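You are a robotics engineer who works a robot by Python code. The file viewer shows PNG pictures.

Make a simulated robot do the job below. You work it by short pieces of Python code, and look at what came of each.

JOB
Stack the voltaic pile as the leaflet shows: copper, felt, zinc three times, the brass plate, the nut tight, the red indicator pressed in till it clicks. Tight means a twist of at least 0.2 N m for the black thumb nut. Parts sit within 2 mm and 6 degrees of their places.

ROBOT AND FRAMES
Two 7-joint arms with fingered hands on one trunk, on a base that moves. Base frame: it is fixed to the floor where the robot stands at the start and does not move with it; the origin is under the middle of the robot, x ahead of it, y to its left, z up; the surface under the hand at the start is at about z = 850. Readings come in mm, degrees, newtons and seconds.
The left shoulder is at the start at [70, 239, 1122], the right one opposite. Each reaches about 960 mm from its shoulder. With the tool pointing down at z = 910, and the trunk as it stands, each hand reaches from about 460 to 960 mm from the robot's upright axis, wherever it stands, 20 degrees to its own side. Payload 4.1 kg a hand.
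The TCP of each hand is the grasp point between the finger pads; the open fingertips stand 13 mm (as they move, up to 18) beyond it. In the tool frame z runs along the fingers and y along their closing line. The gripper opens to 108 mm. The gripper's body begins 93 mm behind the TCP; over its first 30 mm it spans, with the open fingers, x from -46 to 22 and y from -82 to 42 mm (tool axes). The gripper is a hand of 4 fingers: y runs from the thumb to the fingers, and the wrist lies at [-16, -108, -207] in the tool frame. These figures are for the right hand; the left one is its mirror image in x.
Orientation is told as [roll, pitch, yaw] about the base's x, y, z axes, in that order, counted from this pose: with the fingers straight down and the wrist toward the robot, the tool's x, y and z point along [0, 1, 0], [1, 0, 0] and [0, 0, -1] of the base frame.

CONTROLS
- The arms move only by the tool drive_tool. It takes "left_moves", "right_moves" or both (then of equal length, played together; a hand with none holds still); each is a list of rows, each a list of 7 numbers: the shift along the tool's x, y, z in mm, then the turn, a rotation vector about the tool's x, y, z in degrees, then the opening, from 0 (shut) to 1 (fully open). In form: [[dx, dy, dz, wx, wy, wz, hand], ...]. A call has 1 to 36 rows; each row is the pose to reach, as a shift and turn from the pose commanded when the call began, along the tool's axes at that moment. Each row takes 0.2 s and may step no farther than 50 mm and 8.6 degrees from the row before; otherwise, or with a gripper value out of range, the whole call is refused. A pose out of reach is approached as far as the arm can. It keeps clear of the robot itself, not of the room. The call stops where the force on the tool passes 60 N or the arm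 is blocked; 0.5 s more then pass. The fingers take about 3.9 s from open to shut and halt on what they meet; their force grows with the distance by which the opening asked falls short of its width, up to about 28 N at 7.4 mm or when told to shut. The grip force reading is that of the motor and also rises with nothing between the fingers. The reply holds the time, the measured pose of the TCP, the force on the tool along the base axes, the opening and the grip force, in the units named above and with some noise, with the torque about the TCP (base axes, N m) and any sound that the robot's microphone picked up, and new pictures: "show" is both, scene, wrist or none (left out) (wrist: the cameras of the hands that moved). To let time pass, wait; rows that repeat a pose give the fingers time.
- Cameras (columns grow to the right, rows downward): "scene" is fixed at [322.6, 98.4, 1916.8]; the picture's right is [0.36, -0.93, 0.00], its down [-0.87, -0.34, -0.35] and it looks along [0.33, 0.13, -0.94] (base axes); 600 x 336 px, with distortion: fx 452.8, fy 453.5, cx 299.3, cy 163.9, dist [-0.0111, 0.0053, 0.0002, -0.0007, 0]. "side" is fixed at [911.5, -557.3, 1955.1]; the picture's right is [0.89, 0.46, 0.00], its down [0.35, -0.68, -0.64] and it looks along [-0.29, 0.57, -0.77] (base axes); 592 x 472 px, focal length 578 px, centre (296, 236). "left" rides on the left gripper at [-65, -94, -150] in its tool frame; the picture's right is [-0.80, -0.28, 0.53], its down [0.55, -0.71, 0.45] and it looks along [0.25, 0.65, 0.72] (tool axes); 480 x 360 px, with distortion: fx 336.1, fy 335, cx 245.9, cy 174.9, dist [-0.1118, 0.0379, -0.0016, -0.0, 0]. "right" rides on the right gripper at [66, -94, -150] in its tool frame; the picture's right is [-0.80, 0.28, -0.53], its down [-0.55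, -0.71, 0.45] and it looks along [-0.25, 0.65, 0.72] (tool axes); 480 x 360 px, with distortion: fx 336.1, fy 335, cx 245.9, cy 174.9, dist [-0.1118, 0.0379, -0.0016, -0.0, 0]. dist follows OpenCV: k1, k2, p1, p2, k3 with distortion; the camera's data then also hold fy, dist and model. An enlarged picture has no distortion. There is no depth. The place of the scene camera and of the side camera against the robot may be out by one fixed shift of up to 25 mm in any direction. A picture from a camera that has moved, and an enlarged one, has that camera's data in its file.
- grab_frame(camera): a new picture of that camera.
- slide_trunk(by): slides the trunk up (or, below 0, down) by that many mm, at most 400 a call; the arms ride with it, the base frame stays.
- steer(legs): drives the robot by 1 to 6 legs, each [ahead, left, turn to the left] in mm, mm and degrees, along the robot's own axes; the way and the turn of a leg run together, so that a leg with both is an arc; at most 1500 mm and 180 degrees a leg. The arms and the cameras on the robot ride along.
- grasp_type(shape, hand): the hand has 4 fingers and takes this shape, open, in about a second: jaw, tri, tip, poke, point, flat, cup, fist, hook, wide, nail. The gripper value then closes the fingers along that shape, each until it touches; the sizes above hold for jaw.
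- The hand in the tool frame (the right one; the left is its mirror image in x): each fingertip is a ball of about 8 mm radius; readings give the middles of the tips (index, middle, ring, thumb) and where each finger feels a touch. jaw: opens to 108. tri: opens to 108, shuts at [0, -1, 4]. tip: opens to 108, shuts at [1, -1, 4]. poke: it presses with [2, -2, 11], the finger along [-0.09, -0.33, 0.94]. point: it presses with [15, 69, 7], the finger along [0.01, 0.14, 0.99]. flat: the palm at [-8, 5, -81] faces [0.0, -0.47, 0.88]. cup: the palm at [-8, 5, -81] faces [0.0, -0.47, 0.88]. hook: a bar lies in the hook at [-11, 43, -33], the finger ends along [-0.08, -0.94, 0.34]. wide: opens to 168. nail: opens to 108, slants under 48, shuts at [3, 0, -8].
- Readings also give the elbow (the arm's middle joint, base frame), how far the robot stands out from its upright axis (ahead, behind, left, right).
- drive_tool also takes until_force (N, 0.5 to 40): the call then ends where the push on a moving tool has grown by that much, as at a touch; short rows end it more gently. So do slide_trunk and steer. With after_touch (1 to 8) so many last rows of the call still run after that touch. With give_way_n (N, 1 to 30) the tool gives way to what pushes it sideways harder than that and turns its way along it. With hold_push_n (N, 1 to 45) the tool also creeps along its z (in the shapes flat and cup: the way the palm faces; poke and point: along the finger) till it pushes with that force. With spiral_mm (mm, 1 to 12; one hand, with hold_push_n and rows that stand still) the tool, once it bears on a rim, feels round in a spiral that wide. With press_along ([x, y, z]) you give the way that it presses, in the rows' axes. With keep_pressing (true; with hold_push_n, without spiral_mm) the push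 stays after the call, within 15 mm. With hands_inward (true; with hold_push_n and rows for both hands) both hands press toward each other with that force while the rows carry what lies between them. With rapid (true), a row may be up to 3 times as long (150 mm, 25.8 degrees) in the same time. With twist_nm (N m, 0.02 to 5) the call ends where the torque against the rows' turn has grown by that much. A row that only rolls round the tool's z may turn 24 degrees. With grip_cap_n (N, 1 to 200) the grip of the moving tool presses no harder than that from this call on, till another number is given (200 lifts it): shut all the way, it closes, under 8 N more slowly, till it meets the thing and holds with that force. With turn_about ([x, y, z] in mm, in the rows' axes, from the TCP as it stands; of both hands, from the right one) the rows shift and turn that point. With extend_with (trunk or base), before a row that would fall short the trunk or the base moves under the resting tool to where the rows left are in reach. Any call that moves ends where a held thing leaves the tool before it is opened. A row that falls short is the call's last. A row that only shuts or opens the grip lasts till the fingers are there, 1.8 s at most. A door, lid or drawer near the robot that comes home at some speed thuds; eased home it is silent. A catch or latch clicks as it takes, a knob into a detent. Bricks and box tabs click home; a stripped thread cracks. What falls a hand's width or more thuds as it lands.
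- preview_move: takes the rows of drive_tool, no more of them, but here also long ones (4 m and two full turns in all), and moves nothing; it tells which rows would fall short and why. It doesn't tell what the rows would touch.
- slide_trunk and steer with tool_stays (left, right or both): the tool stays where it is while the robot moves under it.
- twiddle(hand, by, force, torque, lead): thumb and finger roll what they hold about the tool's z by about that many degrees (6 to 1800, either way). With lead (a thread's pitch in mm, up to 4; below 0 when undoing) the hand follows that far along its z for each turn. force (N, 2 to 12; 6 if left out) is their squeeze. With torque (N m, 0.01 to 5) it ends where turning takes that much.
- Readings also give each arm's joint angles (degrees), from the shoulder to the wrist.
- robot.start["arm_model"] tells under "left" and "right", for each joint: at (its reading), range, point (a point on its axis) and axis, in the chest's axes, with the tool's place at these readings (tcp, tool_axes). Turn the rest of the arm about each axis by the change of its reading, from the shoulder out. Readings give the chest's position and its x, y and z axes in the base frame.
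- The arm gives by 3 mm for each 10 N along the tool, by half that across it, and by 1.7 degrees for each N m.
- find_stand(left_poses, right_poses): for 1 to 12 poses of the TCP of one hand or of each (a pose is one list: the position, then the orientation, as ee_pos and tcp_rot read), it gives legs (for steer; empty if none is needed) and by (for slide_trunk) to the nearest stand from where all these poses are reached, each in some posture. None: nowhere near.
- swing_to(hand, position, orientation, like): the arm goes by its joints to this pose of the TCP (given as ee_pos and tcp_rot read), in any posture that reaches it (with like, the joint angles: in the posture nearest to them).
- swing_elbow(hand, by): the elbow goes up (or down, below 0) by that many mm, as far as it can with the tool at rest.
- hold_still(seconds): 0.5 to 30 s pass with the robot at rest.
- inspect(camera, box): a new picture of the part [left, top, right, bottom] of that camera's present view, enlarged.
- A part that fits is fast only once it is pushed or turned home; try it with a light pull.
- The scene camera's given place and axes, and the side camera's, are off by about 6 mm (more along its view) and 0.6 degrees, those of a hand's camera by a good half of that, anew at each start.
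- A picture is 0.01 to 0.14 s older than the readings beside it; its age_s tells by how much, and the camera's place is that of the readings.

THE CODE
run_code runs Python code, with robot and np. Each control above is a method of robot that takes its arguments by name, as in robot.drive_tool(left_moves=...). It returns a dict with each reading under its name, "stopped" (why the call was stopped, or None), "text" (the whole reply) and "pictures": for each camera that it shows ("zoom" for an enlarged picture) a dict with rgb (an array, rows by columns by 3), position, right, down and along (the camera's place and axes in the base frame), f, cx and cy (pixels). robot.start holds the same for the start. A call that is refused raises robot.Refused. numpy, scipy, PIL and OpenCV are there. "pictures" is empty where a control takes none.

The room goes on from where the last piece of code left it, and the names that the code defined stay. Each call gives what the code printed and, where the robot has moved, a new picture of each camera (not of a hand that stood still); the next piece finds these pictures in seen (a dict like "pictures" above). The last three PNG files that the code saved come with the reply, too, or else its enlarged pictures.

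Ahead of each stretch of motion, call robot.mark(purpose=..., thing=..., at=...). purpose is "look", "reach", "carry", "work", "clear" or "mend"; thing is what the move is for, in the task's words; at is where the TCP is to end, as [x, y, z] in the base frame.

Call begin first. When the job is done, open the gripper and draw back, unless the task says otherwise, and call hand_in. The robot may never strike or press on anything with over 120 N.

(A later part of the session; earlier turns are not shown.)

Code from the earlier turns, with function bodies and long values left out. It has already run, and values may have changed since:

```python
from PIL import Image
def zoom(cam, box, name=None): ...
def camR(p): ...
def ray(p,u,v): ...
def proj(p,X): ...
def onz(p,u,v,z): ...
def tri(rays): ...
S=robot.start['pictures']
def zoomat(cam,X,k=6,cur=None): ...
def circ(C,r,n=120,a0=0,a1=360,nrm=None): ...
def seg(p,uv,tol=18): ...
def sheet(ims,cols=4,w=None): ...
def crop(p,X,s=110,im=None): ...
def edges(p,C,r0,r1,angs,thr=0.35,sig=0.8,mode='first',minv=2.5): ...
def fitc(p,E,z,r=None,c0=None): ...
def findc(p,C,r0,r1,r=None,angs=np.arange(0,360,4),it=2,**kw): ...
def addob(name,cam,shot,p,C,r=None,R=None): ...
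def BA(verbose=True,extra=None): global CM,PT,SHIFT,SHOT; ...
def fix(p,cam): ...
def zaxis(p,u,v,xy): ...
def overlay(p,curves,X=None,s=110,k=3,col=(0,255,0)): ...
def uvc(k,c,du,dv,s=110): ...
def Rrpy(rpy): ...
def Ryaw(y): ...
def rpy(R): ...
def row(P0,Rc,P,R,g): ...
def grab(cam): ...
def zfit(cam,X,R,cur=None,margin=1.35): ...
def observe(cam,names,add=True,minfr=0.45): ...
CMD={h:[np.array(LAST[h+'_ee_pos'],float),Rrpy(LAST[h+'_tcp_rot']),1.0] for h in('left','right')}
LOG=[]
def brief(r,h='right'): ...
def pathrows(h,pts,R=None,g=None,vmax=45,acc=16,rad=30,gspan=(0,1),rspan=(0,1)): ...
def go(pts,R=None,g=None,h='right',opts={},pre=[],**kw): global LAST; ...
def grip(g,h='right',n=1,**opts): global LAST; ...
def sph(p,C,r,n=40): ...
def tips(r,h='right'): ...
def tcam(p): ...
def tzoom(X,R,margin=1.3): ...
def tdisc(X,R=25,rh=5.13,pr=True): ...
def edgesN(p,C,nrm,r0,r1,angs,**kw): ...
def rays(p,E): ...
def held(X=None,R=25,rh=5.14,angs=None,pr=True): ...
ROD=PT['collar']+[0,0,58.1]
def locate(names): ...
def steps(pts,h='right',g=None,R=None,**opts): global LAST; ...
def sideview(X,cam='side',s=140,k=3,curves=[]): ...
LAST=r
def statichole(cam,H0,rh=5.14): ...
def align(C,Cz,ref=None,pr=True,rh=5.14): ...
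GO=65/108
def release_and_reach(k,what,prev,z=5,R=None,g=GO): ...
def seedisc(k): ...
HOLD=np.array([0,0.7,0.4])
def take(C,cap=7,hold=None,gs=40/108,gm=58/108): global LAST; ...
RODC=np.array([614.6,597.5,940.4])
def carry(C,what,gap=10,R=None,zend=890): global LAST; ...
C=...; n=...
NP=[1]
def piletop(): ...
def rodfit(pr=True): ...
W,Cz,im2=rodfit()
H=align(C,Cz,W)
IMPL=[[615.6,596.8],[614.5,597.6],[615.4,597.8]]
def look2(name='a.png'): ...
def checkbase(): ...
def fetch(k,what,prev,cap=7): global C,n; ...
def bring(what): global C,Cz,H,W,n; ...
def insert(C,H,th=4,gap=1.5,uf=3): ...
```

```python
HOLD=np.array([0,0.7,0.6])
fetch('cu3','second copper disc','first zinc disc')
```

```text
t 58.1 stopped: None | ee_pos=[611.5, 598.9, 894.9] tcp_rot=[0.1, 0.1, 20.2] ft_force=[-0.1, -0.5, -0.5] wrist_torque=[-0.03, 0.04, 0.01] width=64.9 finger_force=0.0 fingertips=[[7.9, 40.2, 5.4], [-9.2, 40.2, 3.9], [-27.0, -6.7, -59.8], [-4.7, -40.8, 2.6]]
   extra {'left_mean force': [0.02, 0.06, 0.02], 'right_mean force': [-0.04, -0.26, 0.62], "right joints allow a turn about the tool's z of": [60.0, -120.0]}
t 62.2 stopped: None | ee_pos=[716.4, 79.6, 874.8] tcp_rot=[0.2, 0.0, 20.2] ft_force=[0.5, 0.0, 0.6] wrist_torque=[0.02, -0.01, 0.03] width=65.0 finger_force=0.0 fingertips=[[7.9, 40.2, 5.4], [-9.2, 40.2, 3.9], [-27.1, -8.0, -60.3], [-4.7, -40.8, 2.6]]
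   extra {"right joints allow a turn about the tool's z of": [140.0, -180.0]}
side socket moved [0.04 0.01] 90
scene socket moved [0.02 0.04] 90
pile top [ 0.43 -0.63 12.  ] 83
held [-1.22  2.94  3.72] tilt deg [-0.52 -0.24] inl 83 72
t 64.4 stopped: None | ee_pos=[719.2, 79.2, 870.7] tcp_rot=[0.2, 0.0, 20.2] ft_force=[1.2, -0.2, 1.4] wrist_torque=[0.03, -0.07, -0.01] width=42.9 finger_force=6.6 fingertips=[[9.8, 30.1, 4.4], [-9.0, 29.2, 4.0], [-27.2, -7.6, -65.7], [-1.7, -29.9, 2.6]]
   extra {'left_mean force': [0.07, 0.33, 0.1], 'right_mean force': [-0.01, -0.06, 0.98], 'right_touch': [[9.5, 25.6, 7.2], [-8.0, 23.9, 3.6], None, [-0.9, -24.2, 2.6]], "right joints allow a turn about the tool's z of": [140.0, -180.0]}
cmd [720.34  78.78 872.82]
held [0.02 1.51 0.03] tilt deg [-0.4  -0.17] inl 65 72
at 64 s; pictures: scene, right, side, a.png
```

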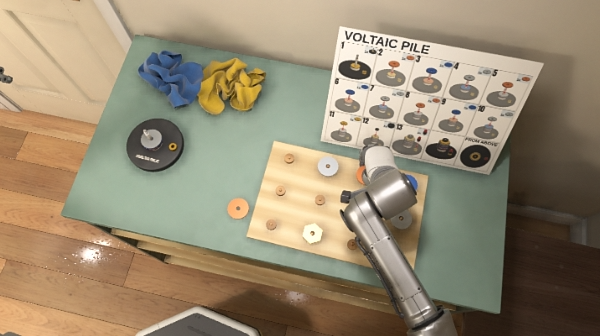

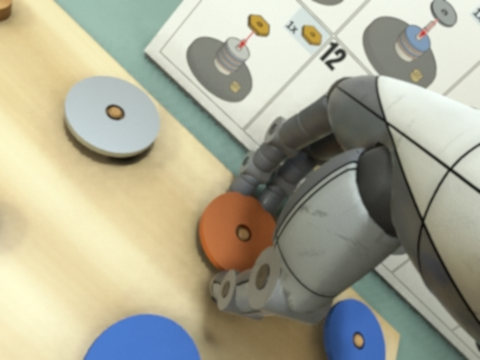

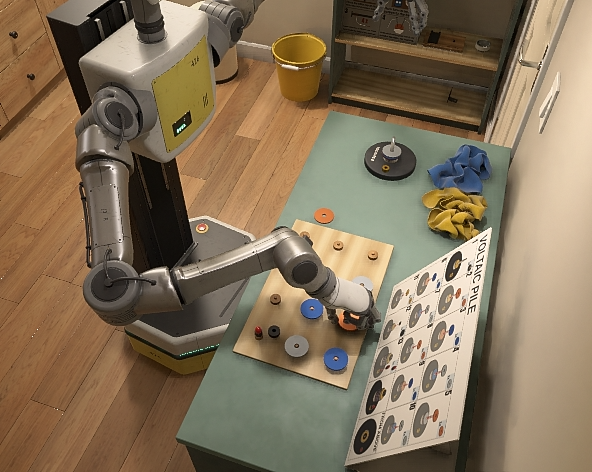

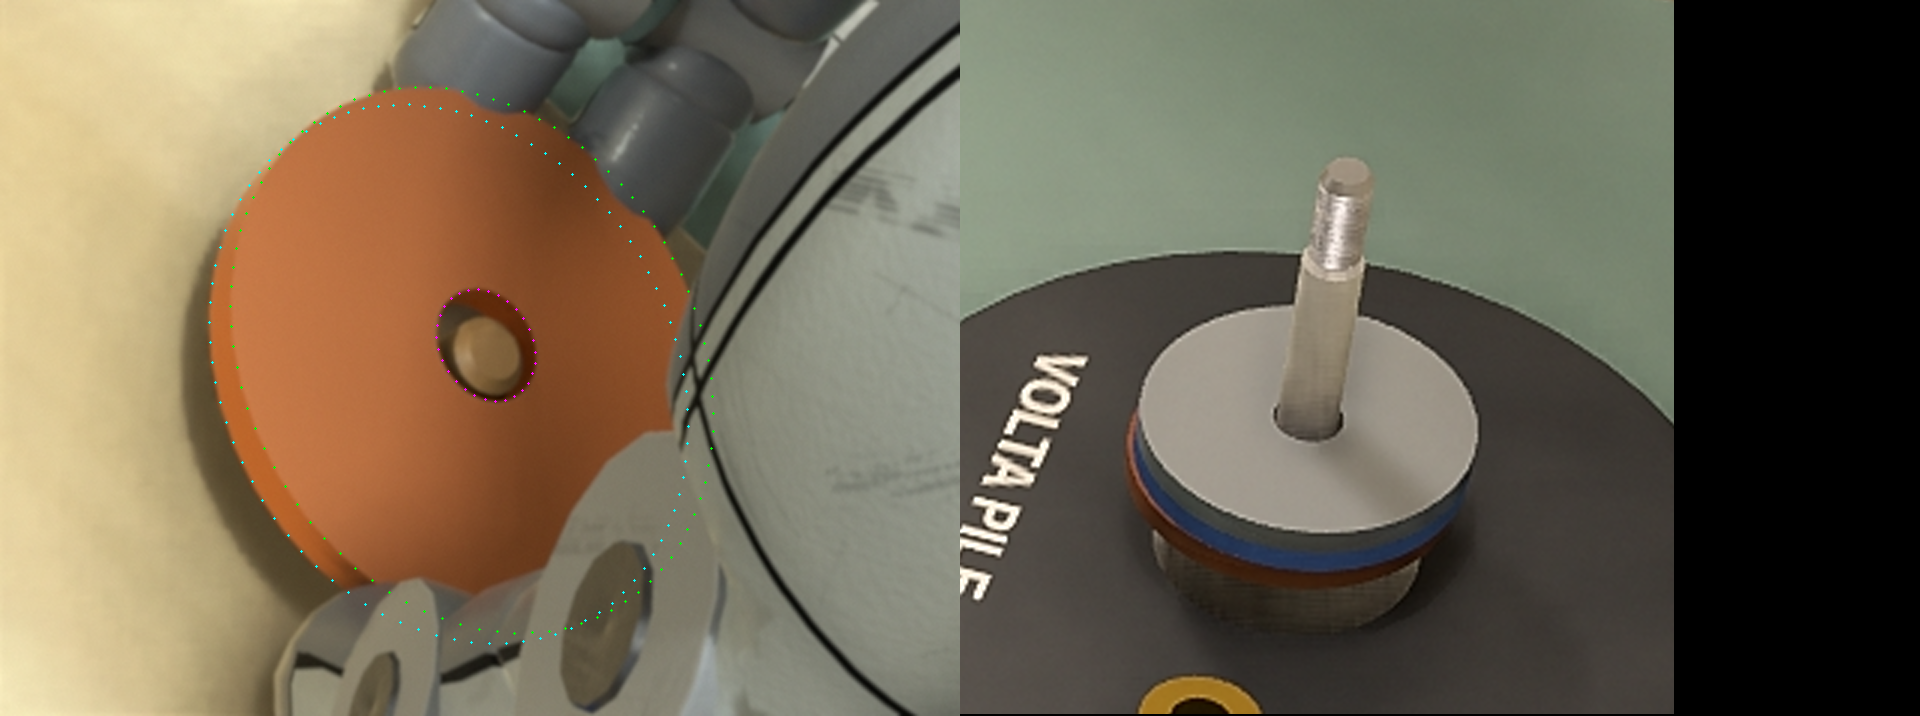

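```python
if bring('second copper disc'):
    r,gl=insert(C,H); look2('a.png')
```

```text
t 69.5 stopped: None | ee_pos=[610.9, 597.6, 950.7] tcp_rot=[0.1, 0.1, 20.2] ft_force=[-0.5, -0.5, -0.6] wrist_torque=[0.02, 0.0, 0.02] width=42.6 finger_force=7.2 fingertips=[[8.4, 29.7, 3.9], [-9.0, 29.2, 4.0], [-26.9, -4.0, -70.6], [-1.7, -29.9, 2.6]]
   extra {'right_touch': [[7.3, 24.1, 3.4], [-8.3, 24.1, 3.3], None, [-0.4, -23.8, 3.2]], "right joints allow a turn about the tool's z of": [60.0, -120.0]}
cmd [613.26 596.72 950.43] e [-2.36  0.88  0.27]
held [-0.23  1.62  0.51] tilt deg [0.43 0.46] inl 65 72
pile top [ 0.42 -0.63 12.  ] 83 in tool [-0.87  2.46 57.01] by size [-0.59  2.04 56.13] 69
hand [ 0.03 -0.48  9.52] side [-0.83  0.22  9.52] 5.25 87 fused [-0.58 -0.43 10.11]
by readings [-3.1  -1.18  8.91]
t 73.0 stopped: None | ee_pos=[614.2, 597.7, 902.1] tcp_rot=[0.1, 0.0, 20.2] ft_force=[0.3, 0.9, -0.1] wrist_torque=[0.02, -0.01, -0.02] width=43.2 finger_force=7.1 fingertips=[[10.7, 30.3, 6.0], [-9.0, 29.2, 4.0], [-26.9, -4.0, -70.6], [-1.7, -29.9, 2.6]]
   extra {'right_touch': [[7.1, 24.2, 3.5], [-8.3, 24.4, 4.1], None, [-1.2, -23.5, 2.6]], "right joints allow a turn about the tool's z of": [60.0, -120.0]}
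implied [615.45 597.5 ] gap left 3.8808272761677927
at 73 s; pictures: scene, right, side, a.png
```

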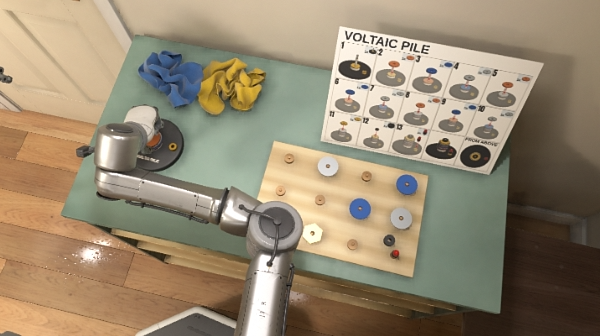

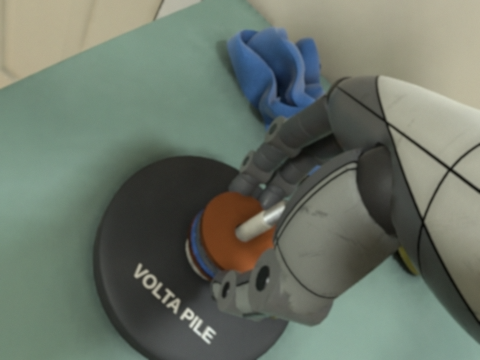

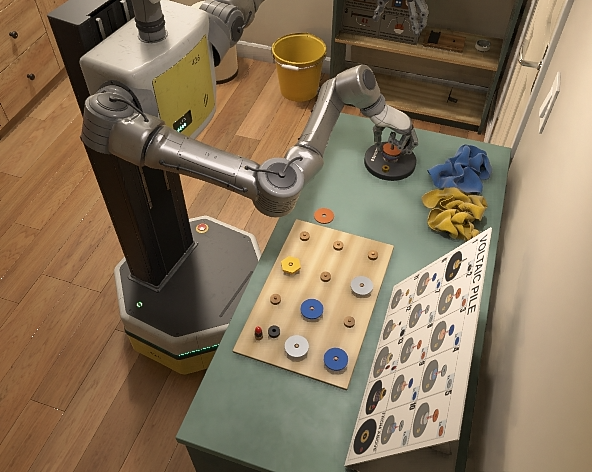

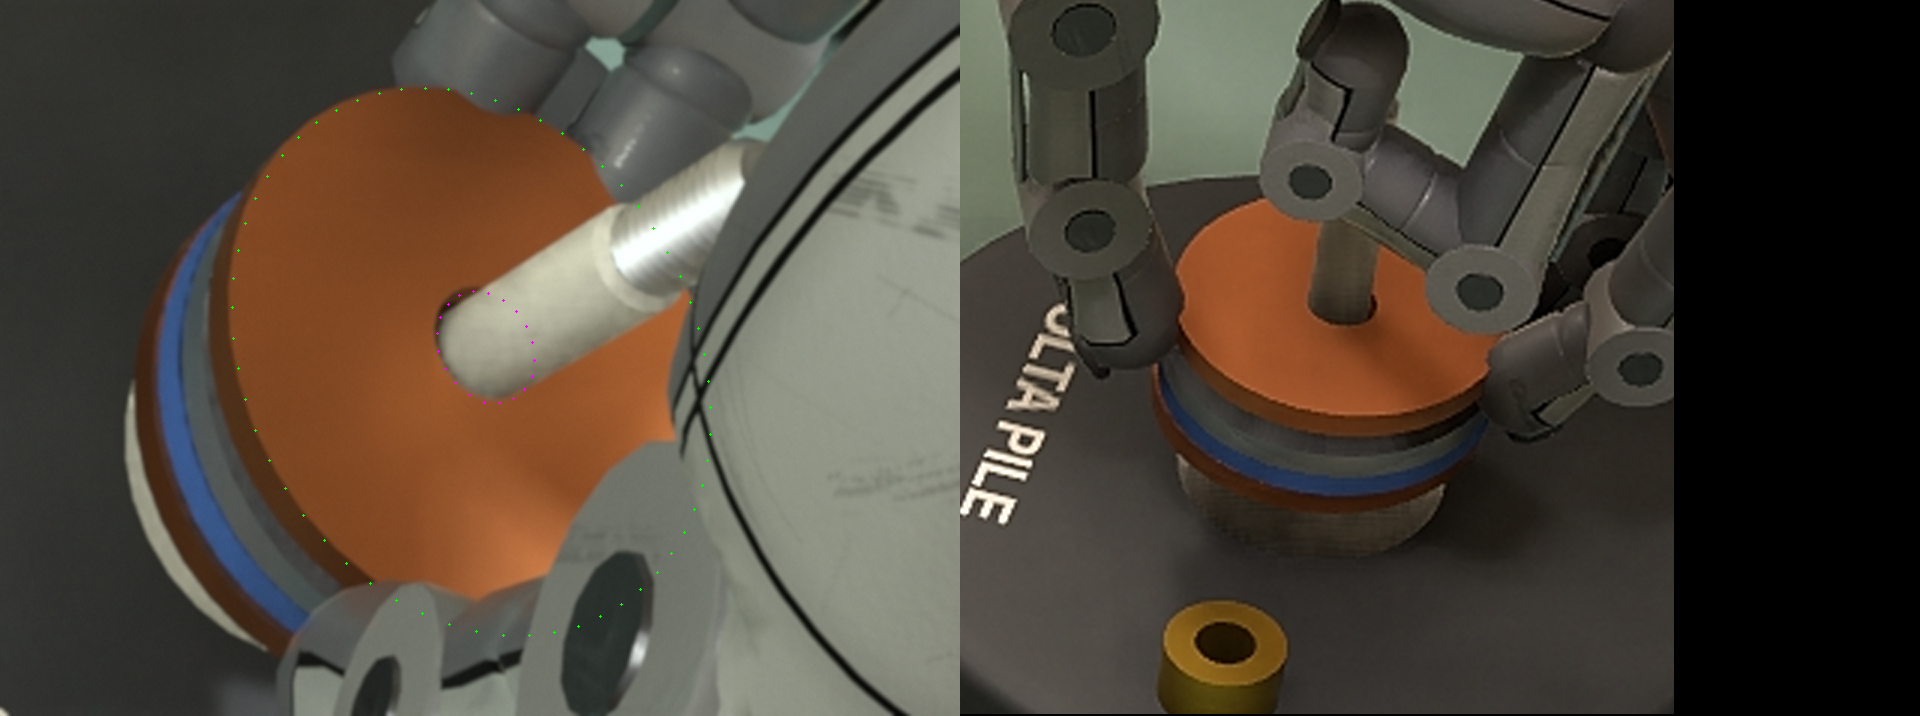

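```python
def release(prev,sink=0,g=GO):
    global LAST
    P0,Rc,g0=CMD['right']; T=P0-[0,0,sink]
    robot.mark(purpose='clear',thing=prev,at=[*map(float,P0[:2]),965])
    rows=([row(P0,Rc,T,Rc,g0)] if sink>0.7 else [])+[row(P0,Rc,T if sink>0.7 else P0,Rc,g)]
    r=robot.drive_tool(right_moves=rows); LAST=r; LOG.append(r); brief(r); CMD['right']=[T if sink>0.7 else P0,Rc,g]
def release_and_reach(k,what,prev,z=5,R=None,g=GO):
    release(prev,max(0,gl-1.5))
    P=CMD['right'][0].copy(); T=PT[k]+[-3,-1.5,z]
    robot.mark(purpose='reach',thing=what,at=[*map(float,PT[k])])
    return go([[P[0],P[1],975],[T[0],T[1],935],T],R,g,rad=[18,35],acc=12,gspan=(0.3,0.7),rspan=(0.2,0.85))
fetch('fe2','second felt disc','second copper disc',6)
```

```text
t 74.7 stopped: None | ee_pos=[613.3, 598.7, 898.6] tcp_rot=[0.1, 0.1, 20.2] ft_force=[0.4, 0.5, -0.2] wrist_torque=[0.02, 0.01, 0.04] width=65.5 finger_force=0.1 fingertips=[[10.1, 40.3, 4.6], [-8.7, 40.1, 3.6], [-27.0, -7.4, -59.4], [-3.5, -40.5, 3.5]]
   extra {"right joints allow a turn about the tool's z of": [60.0, -120.0]}
t 78.6 stopped: None | ee_pos=[634.9, 69.1, 875.7] tcp_rot=[0.2, 0.1, 20.2] ft_force=[0.7, 0.5, -0.2] wrist_torque=[0.0, 0.04, 0.0] width=65.4 finger_force=0.1 fingertips=[[10.1, 40.3, 4.6], [-8.7, 40.1, 3.6], [-27.0, -7.4, -59.4], [-3.5, -40.5, 3.5]]
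   extra {"right joints allow a turn about the tool's z of": [120.0, -210.0]}
side socket moved [ 0.05 -0.  ] 90
scene socket moved [0.02 0.03] 90
pile top [ 0.43 -0.23 16.  ] 84
held [-0.43  1.05  7.13] tilt deg [-0.48 -0.27] inl 87 71
t 80.2 stopped: None | ee_pos=[634.8, 68.7, 871.0] tcp_rot=[0.1, -0.1, 20.2] ft_force=[0.0, -0.5, 4.8] wrist_torque=[0.02, 0.06, 0.02] width=44.1 finger_force=5.5 fingertips=[[9.6, 30.9, 4.5], [-9.2, 30.8, 4.8], [-27.5, -6.6, -68.6], [-2.6, -29.1, 3.6]]
   extra {'left_mean force': [0.08, -0.08, 0.13], 'right_mean force': [-0.45, -0.28, 3.75], 'right_touch': [[6.1, 25.1, 4.3], [-8.6, 26.1, 6.5], None, [-0.1, -27.2, 6.8]], "right joints allow a turn about the tool's z of": [120.0, -210.0]}
cmd [635.38  68.41 869.81]
held [ 0.36  2.35 -0.53] tilt deg [ 0.41 -0.74] inl 72 70
at 80 s; pictures: scene, right, side, a.png
```

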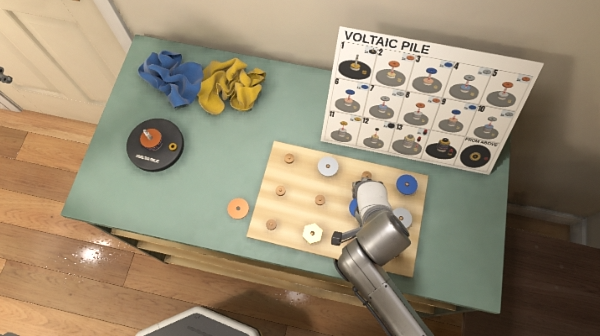

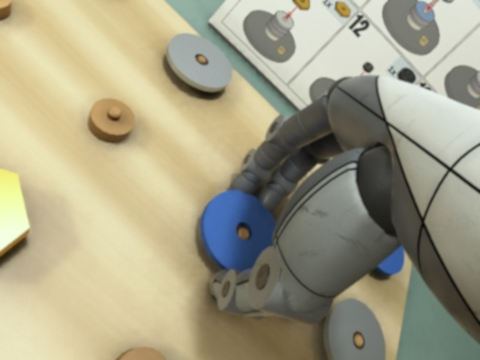

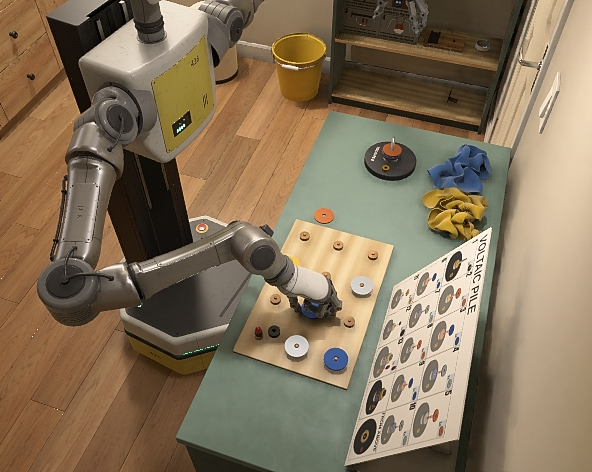

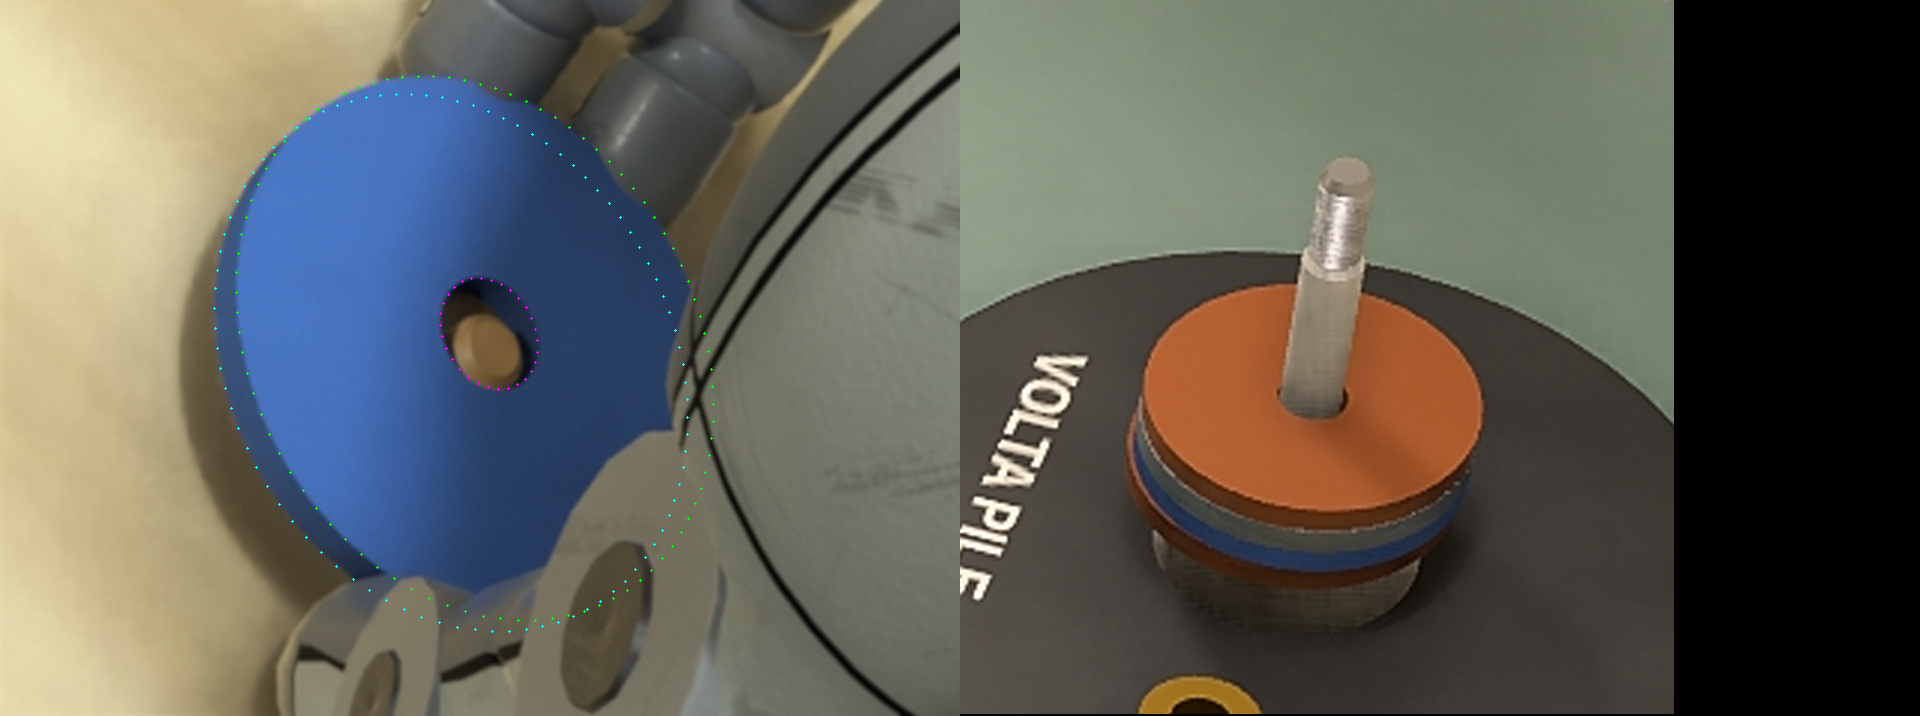

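```python
if bring('second felt disc'):
    r,gl=insert(C,H,gap=1.0); look2('a.png')
```

```text
t 85.2 stopped: None | ee_pos=[612.6, 597.1, 949.1] tcp_rot=[0.1, 0.1, 20.2] ft_force=[-0.1, 0.8, 0.7] wrist_torque=[0.01, 0.01, -0.02] width=43.6 finger_force=5.8 fingertips=[[10.4, 30.2, 3.3], [-9.2, 30.8, 4.8], [-27.8, -4.2, -70.9], [-2.6, -29.1, 3.6]]
   extra {'right_touch': [[8.0, 25.4, 3.0], [-8.5, 24.0, 4.2], None, [0.0, -22.4, 3.5]], "right joints allow a turn about the tool's z of": [60.0, -120.0]}
cmd [612.72 596.16 949.87] e [-0.12  0.94 -0.77]
held [ 0.57  2.19 -0.08] tilt deg [ 2.84 -0.35] inl 68 67
pile top [ 0.43 -0.23 16.  ] 84 in tool [-0.58  1.86 51.42] by size [-0.84  2.25 52.21] 63
hand [ 0.    1.02 10.2 ] side [-0.5   1.21 10.2 ] 5.34 81 fused [-0.37  0.99 10.44]
by readings [-1.14 -0.74  7.9 ]
t 88.8 stopped: stopped in row 14 (right hand): the force on the tool changed by as much as was asked; the commanded pose now lies on the row's line, as far along as the tool got | ee_pos=[614.0, 596.9, 904.7] tcp_rot=[0.1, 0.0, 20.2] ft_force=[-0.5, 0.9, 0.5] wrist_torque=[0.02, 0.0, 0.02] width=42.9 finger_force=6.2 fingertips=[[8.6, 29.1, 5.1], [-9.6, 28.9, 4.5], [-27.8, -4.2, -70.9], [-1.8, -30.4, 3.3]]
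   extra {'right_touch': [[7.1, 23.9, 5.7], [-6.9, 22.2, 4.3], None, [-0.2, -23.8, 3.8]], "right joints allow a turn about the tool's z of": [60.0, -120.0], 'stopped in row 14 (right hand)': "the force on the tool changed by as much as was asked; the commanded pose now lies on the row's line, as far along as the tool got"}
implied [614.95 596.46] gap left 3.375592656627987
at 89 s; pictures: scene, right, side, a.png
```

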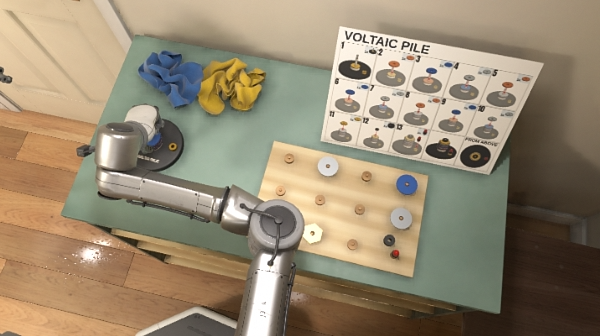

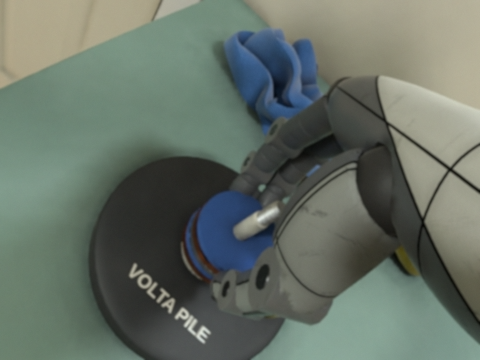

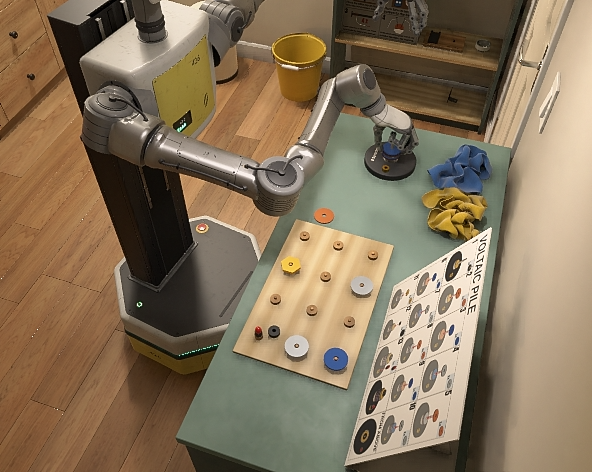

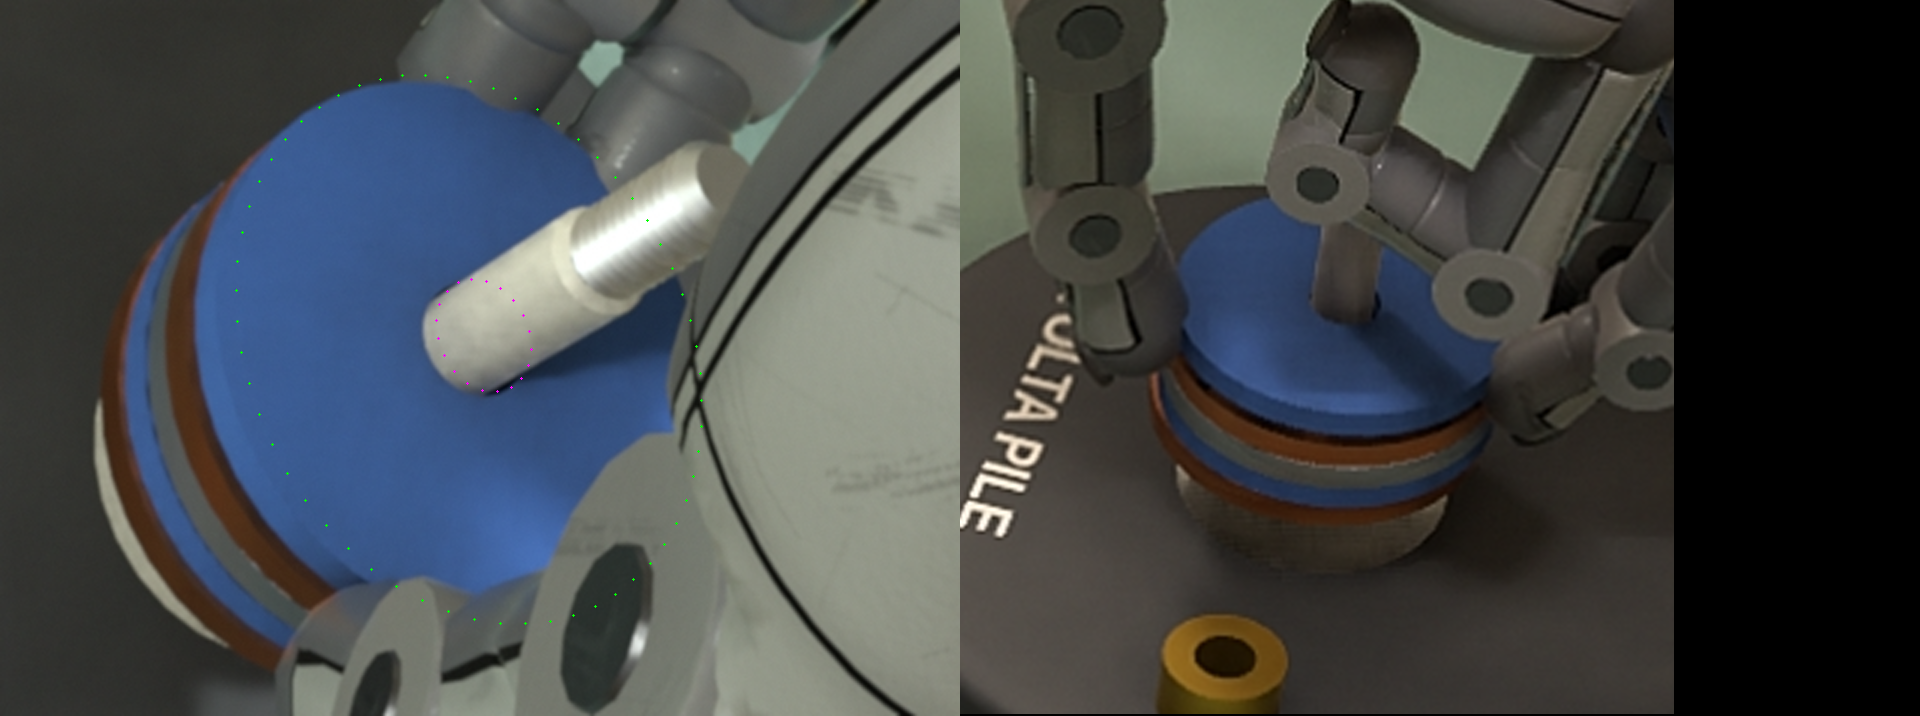

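```python
CMD['right'][0]=np.array([613.75,595.8,904.0]); gl=0
def steps(pts,h='right',g=None,R=None,**opts):
    global LAST
    P0,Rc,g0=CMD[h]; g=g0 if g is None else g; R=Rc if R is None else R
    r=robot.drive_tool(**{h+'_moves':[row(P0,Rc,p,R,g) for p in pts]},**opts); LAST=r; LOG.append(r); brief(r,h)
    P=np.array(pts[-1],float)
    if r['stopped']:
        P=np.array(r[h+'_ee_pos'],float)
        if "row's line" in r['stopped']:
            Q=np.array([P0]+list(pts)); L=np.concatenate([np.linspace(Q[i],Q[i+1],30) for i in range(len(pts))]); P=L[np.argmin(np.linalg.norm(L-P,axis=1))]
    CMD[h]=[P,R,g]
    return r
HOLD=np.array([0,0.7,0.8])
fetch('zn2','second zinc disc','second felt disc')
```

```text
t 90.4 stopped: None | ee_pos=[614.4, 596.7, 904.2] tcp_rot=[0.1, 0.0, 20.2] ft_force=[0.0, 0.5, 0.8] wrist_torque=[-0.01, 0.01, -0.02] width=65.0 finger_force=0.0 fingertips=[[8.2, 39.5, 5.0], [-8.8, 39.6, 4.2], [-26.1, -7.5, -60.1], [-4.6, -39.7, 3.9]]
   extra {'left_mean force': [0.06, 0.16, -0.04], 'right_mean force': [-0.13, 0.13, 0.41], "right joints allow a turn about the tool's z of": [60.0, -120.0]}
t 93.9 stopped: None | ee_pos=[707.5, 174.9, 877.6] tcp_rot=[0.1, 0.1, 20.2] ft_force=[0.2, -0.7, 0.9] wrist_torque=[0.01, -0.03, 0.04] width=65.1 finger_force=0.1 fingertips=[[8.2, 39.5, 5.0], [-8.8, 39.6, 4.2], [-26.1, -7.5, -60.1], [-4.6, -39.7, 3.9]]
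   extra {"right joints allow a turn about the tool's z of": [130.0, -200.0]}
side socket moved [0.04 0.01] 90
scene socket moved [0.02 0.03] 90
pile top [ 0.61  0.25 20.  ] 85
held [-0.45  0.54  5.7 ] tilt deg [-0.42 -0.19] inl 86 72
t 96.2 stopped: None | ee_pos=[707.3, 176.8, 871.1] tcp_rot=[0.1, 0.1, 20.2] ft_force=[0.7, 0.6, 0.5] wrist_torque=[0.03, 0.05, -0.01] width=43.2 finger_force=7.0 fingertips=[[9.1, 28.6, 4.0], [-10.2, 28.3, 4.9], [-27.2, -7.6, -68.7], [-1.9, -30.2, 3.4]]
   extra {'left_mean force': [-0.04, 0.16, -0.04], 'right_mean force': [-0.17, -0.1, -0.06], 'right_touch': [[6.6, 23.9, 3.0], [-7.8, 24.4, 4.0], None, [-3.6, -24.0, 3.2]], "right joints allow a turn about the tool's z of": [130.0, -200.0]}
cmd [707.47 173.96 872.44]
held [-0.92  1.39  0.29] tilt deg [-0.14  0.18] inl 64 72
at 96 s; pictures: scene, right, side, a.png
```

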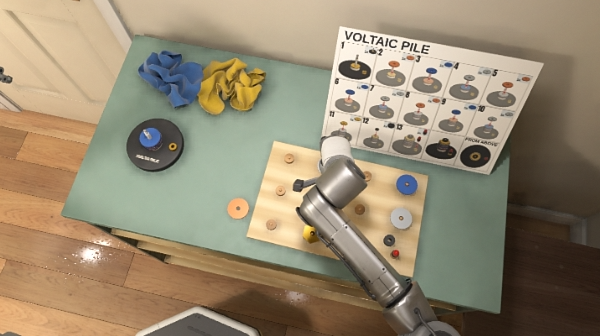

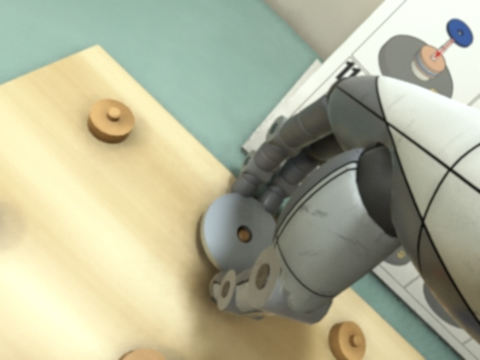

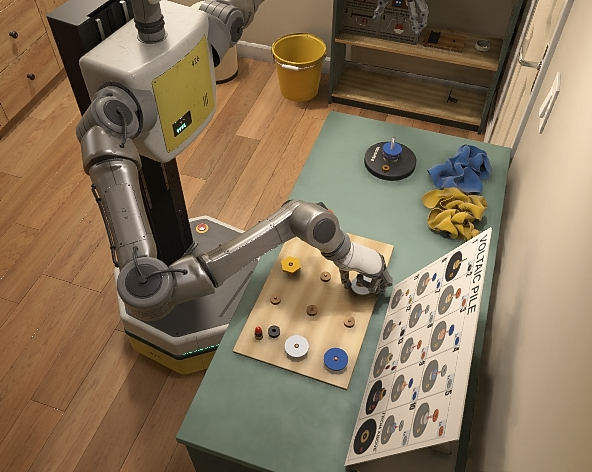

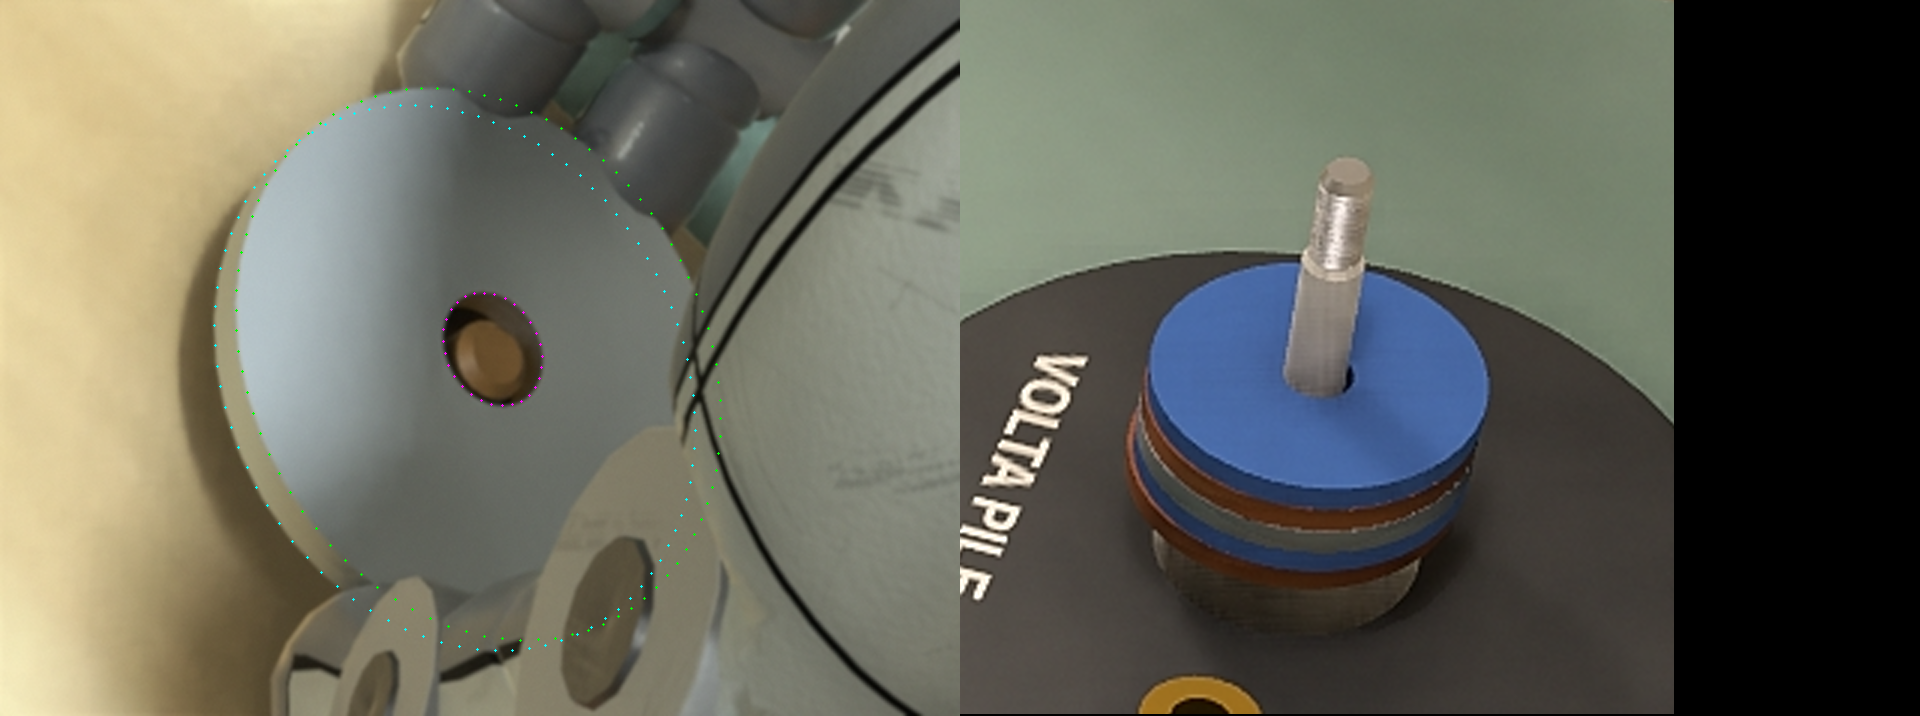

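```python
if bring('second zinc disc'):
    r,gl=insert(C,H,gap=1.2); look2('a.png')
pa,im=sideview(PT['cuF'],s=160); pb_,im2=sideview(PT['cuF'],'scene',s=160)
Image.fromarray(sheet([im,im2],2)).save('b.png')
```

```text
t 100.7 stopped: None | ee_pos=[611.9, 600.0, 948.2] tcp_rot=[0.1, 0.1, 20.2] ft_force=[0.7, 0.4, -0.8] wrist_torque=[0.01, 0.0, 0.04] width=43.7 finger_force=6.7 fingertips=[[9.1, 28.6, 4.0], [-10.2, 28.3, 4.9], [-26.5, -3.6, -71.3], [-1.9, -30.2, 3.4]]
   extra {'right_touch': [[6.5, 24.3, 4.1], [-9.1, 24.7, 4.4], None, [-2.9, -24.1, 3.2]], "right joints allow a turn about the tool's z of": [60.0, -120.0]}
cmd [613.21 597.56 950.69] e [-1.31  2.44 -2.49]
held [-0.87  1.38  0.39] tilt deg [-0.88 -0.29] inl 62 72
pile top [ 0.59  0.25 20.  ] 85 in tool [-0.47  0.86 46.51] by size [-0.75  1.29 47.36] 46
hand [0.83 0.11 8.87] side [0.51 0.36 8.87] 5.14 89 fused [0.6  0.13 9.08]
by readings [-2.11  0.52  6.53]
t 103.8 stopped: None | ee_pos=[612.0, 600.0, 907.4] tcp_rot=[0.1, 0.0, 20.2] ft_force=[-0.2, 0.0, 0.4] wrist_torque=[-0.02, 0.02, 0.0] width=44.0 finger_force=7.5 fingertips=[[9.1, 28.6, 4.0], [-9.0, 30.6, 4.6], [-26.5, -3.6, -71.3], [-1.9, -30.2, 3.4]]
   extra {'right_touch': [[6.6, 23.9, 4.0], [-7.9, 24.0, 5.0], None, [-3.3, -23.3, 2.5]], "right joints allow a turn about the tool's z of": [60.0, -120.0]}
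implied [614.2  597.08] gap left -0.10869607352822186
at 104 s; pictures: scene, right, side, a.png, b.png
```

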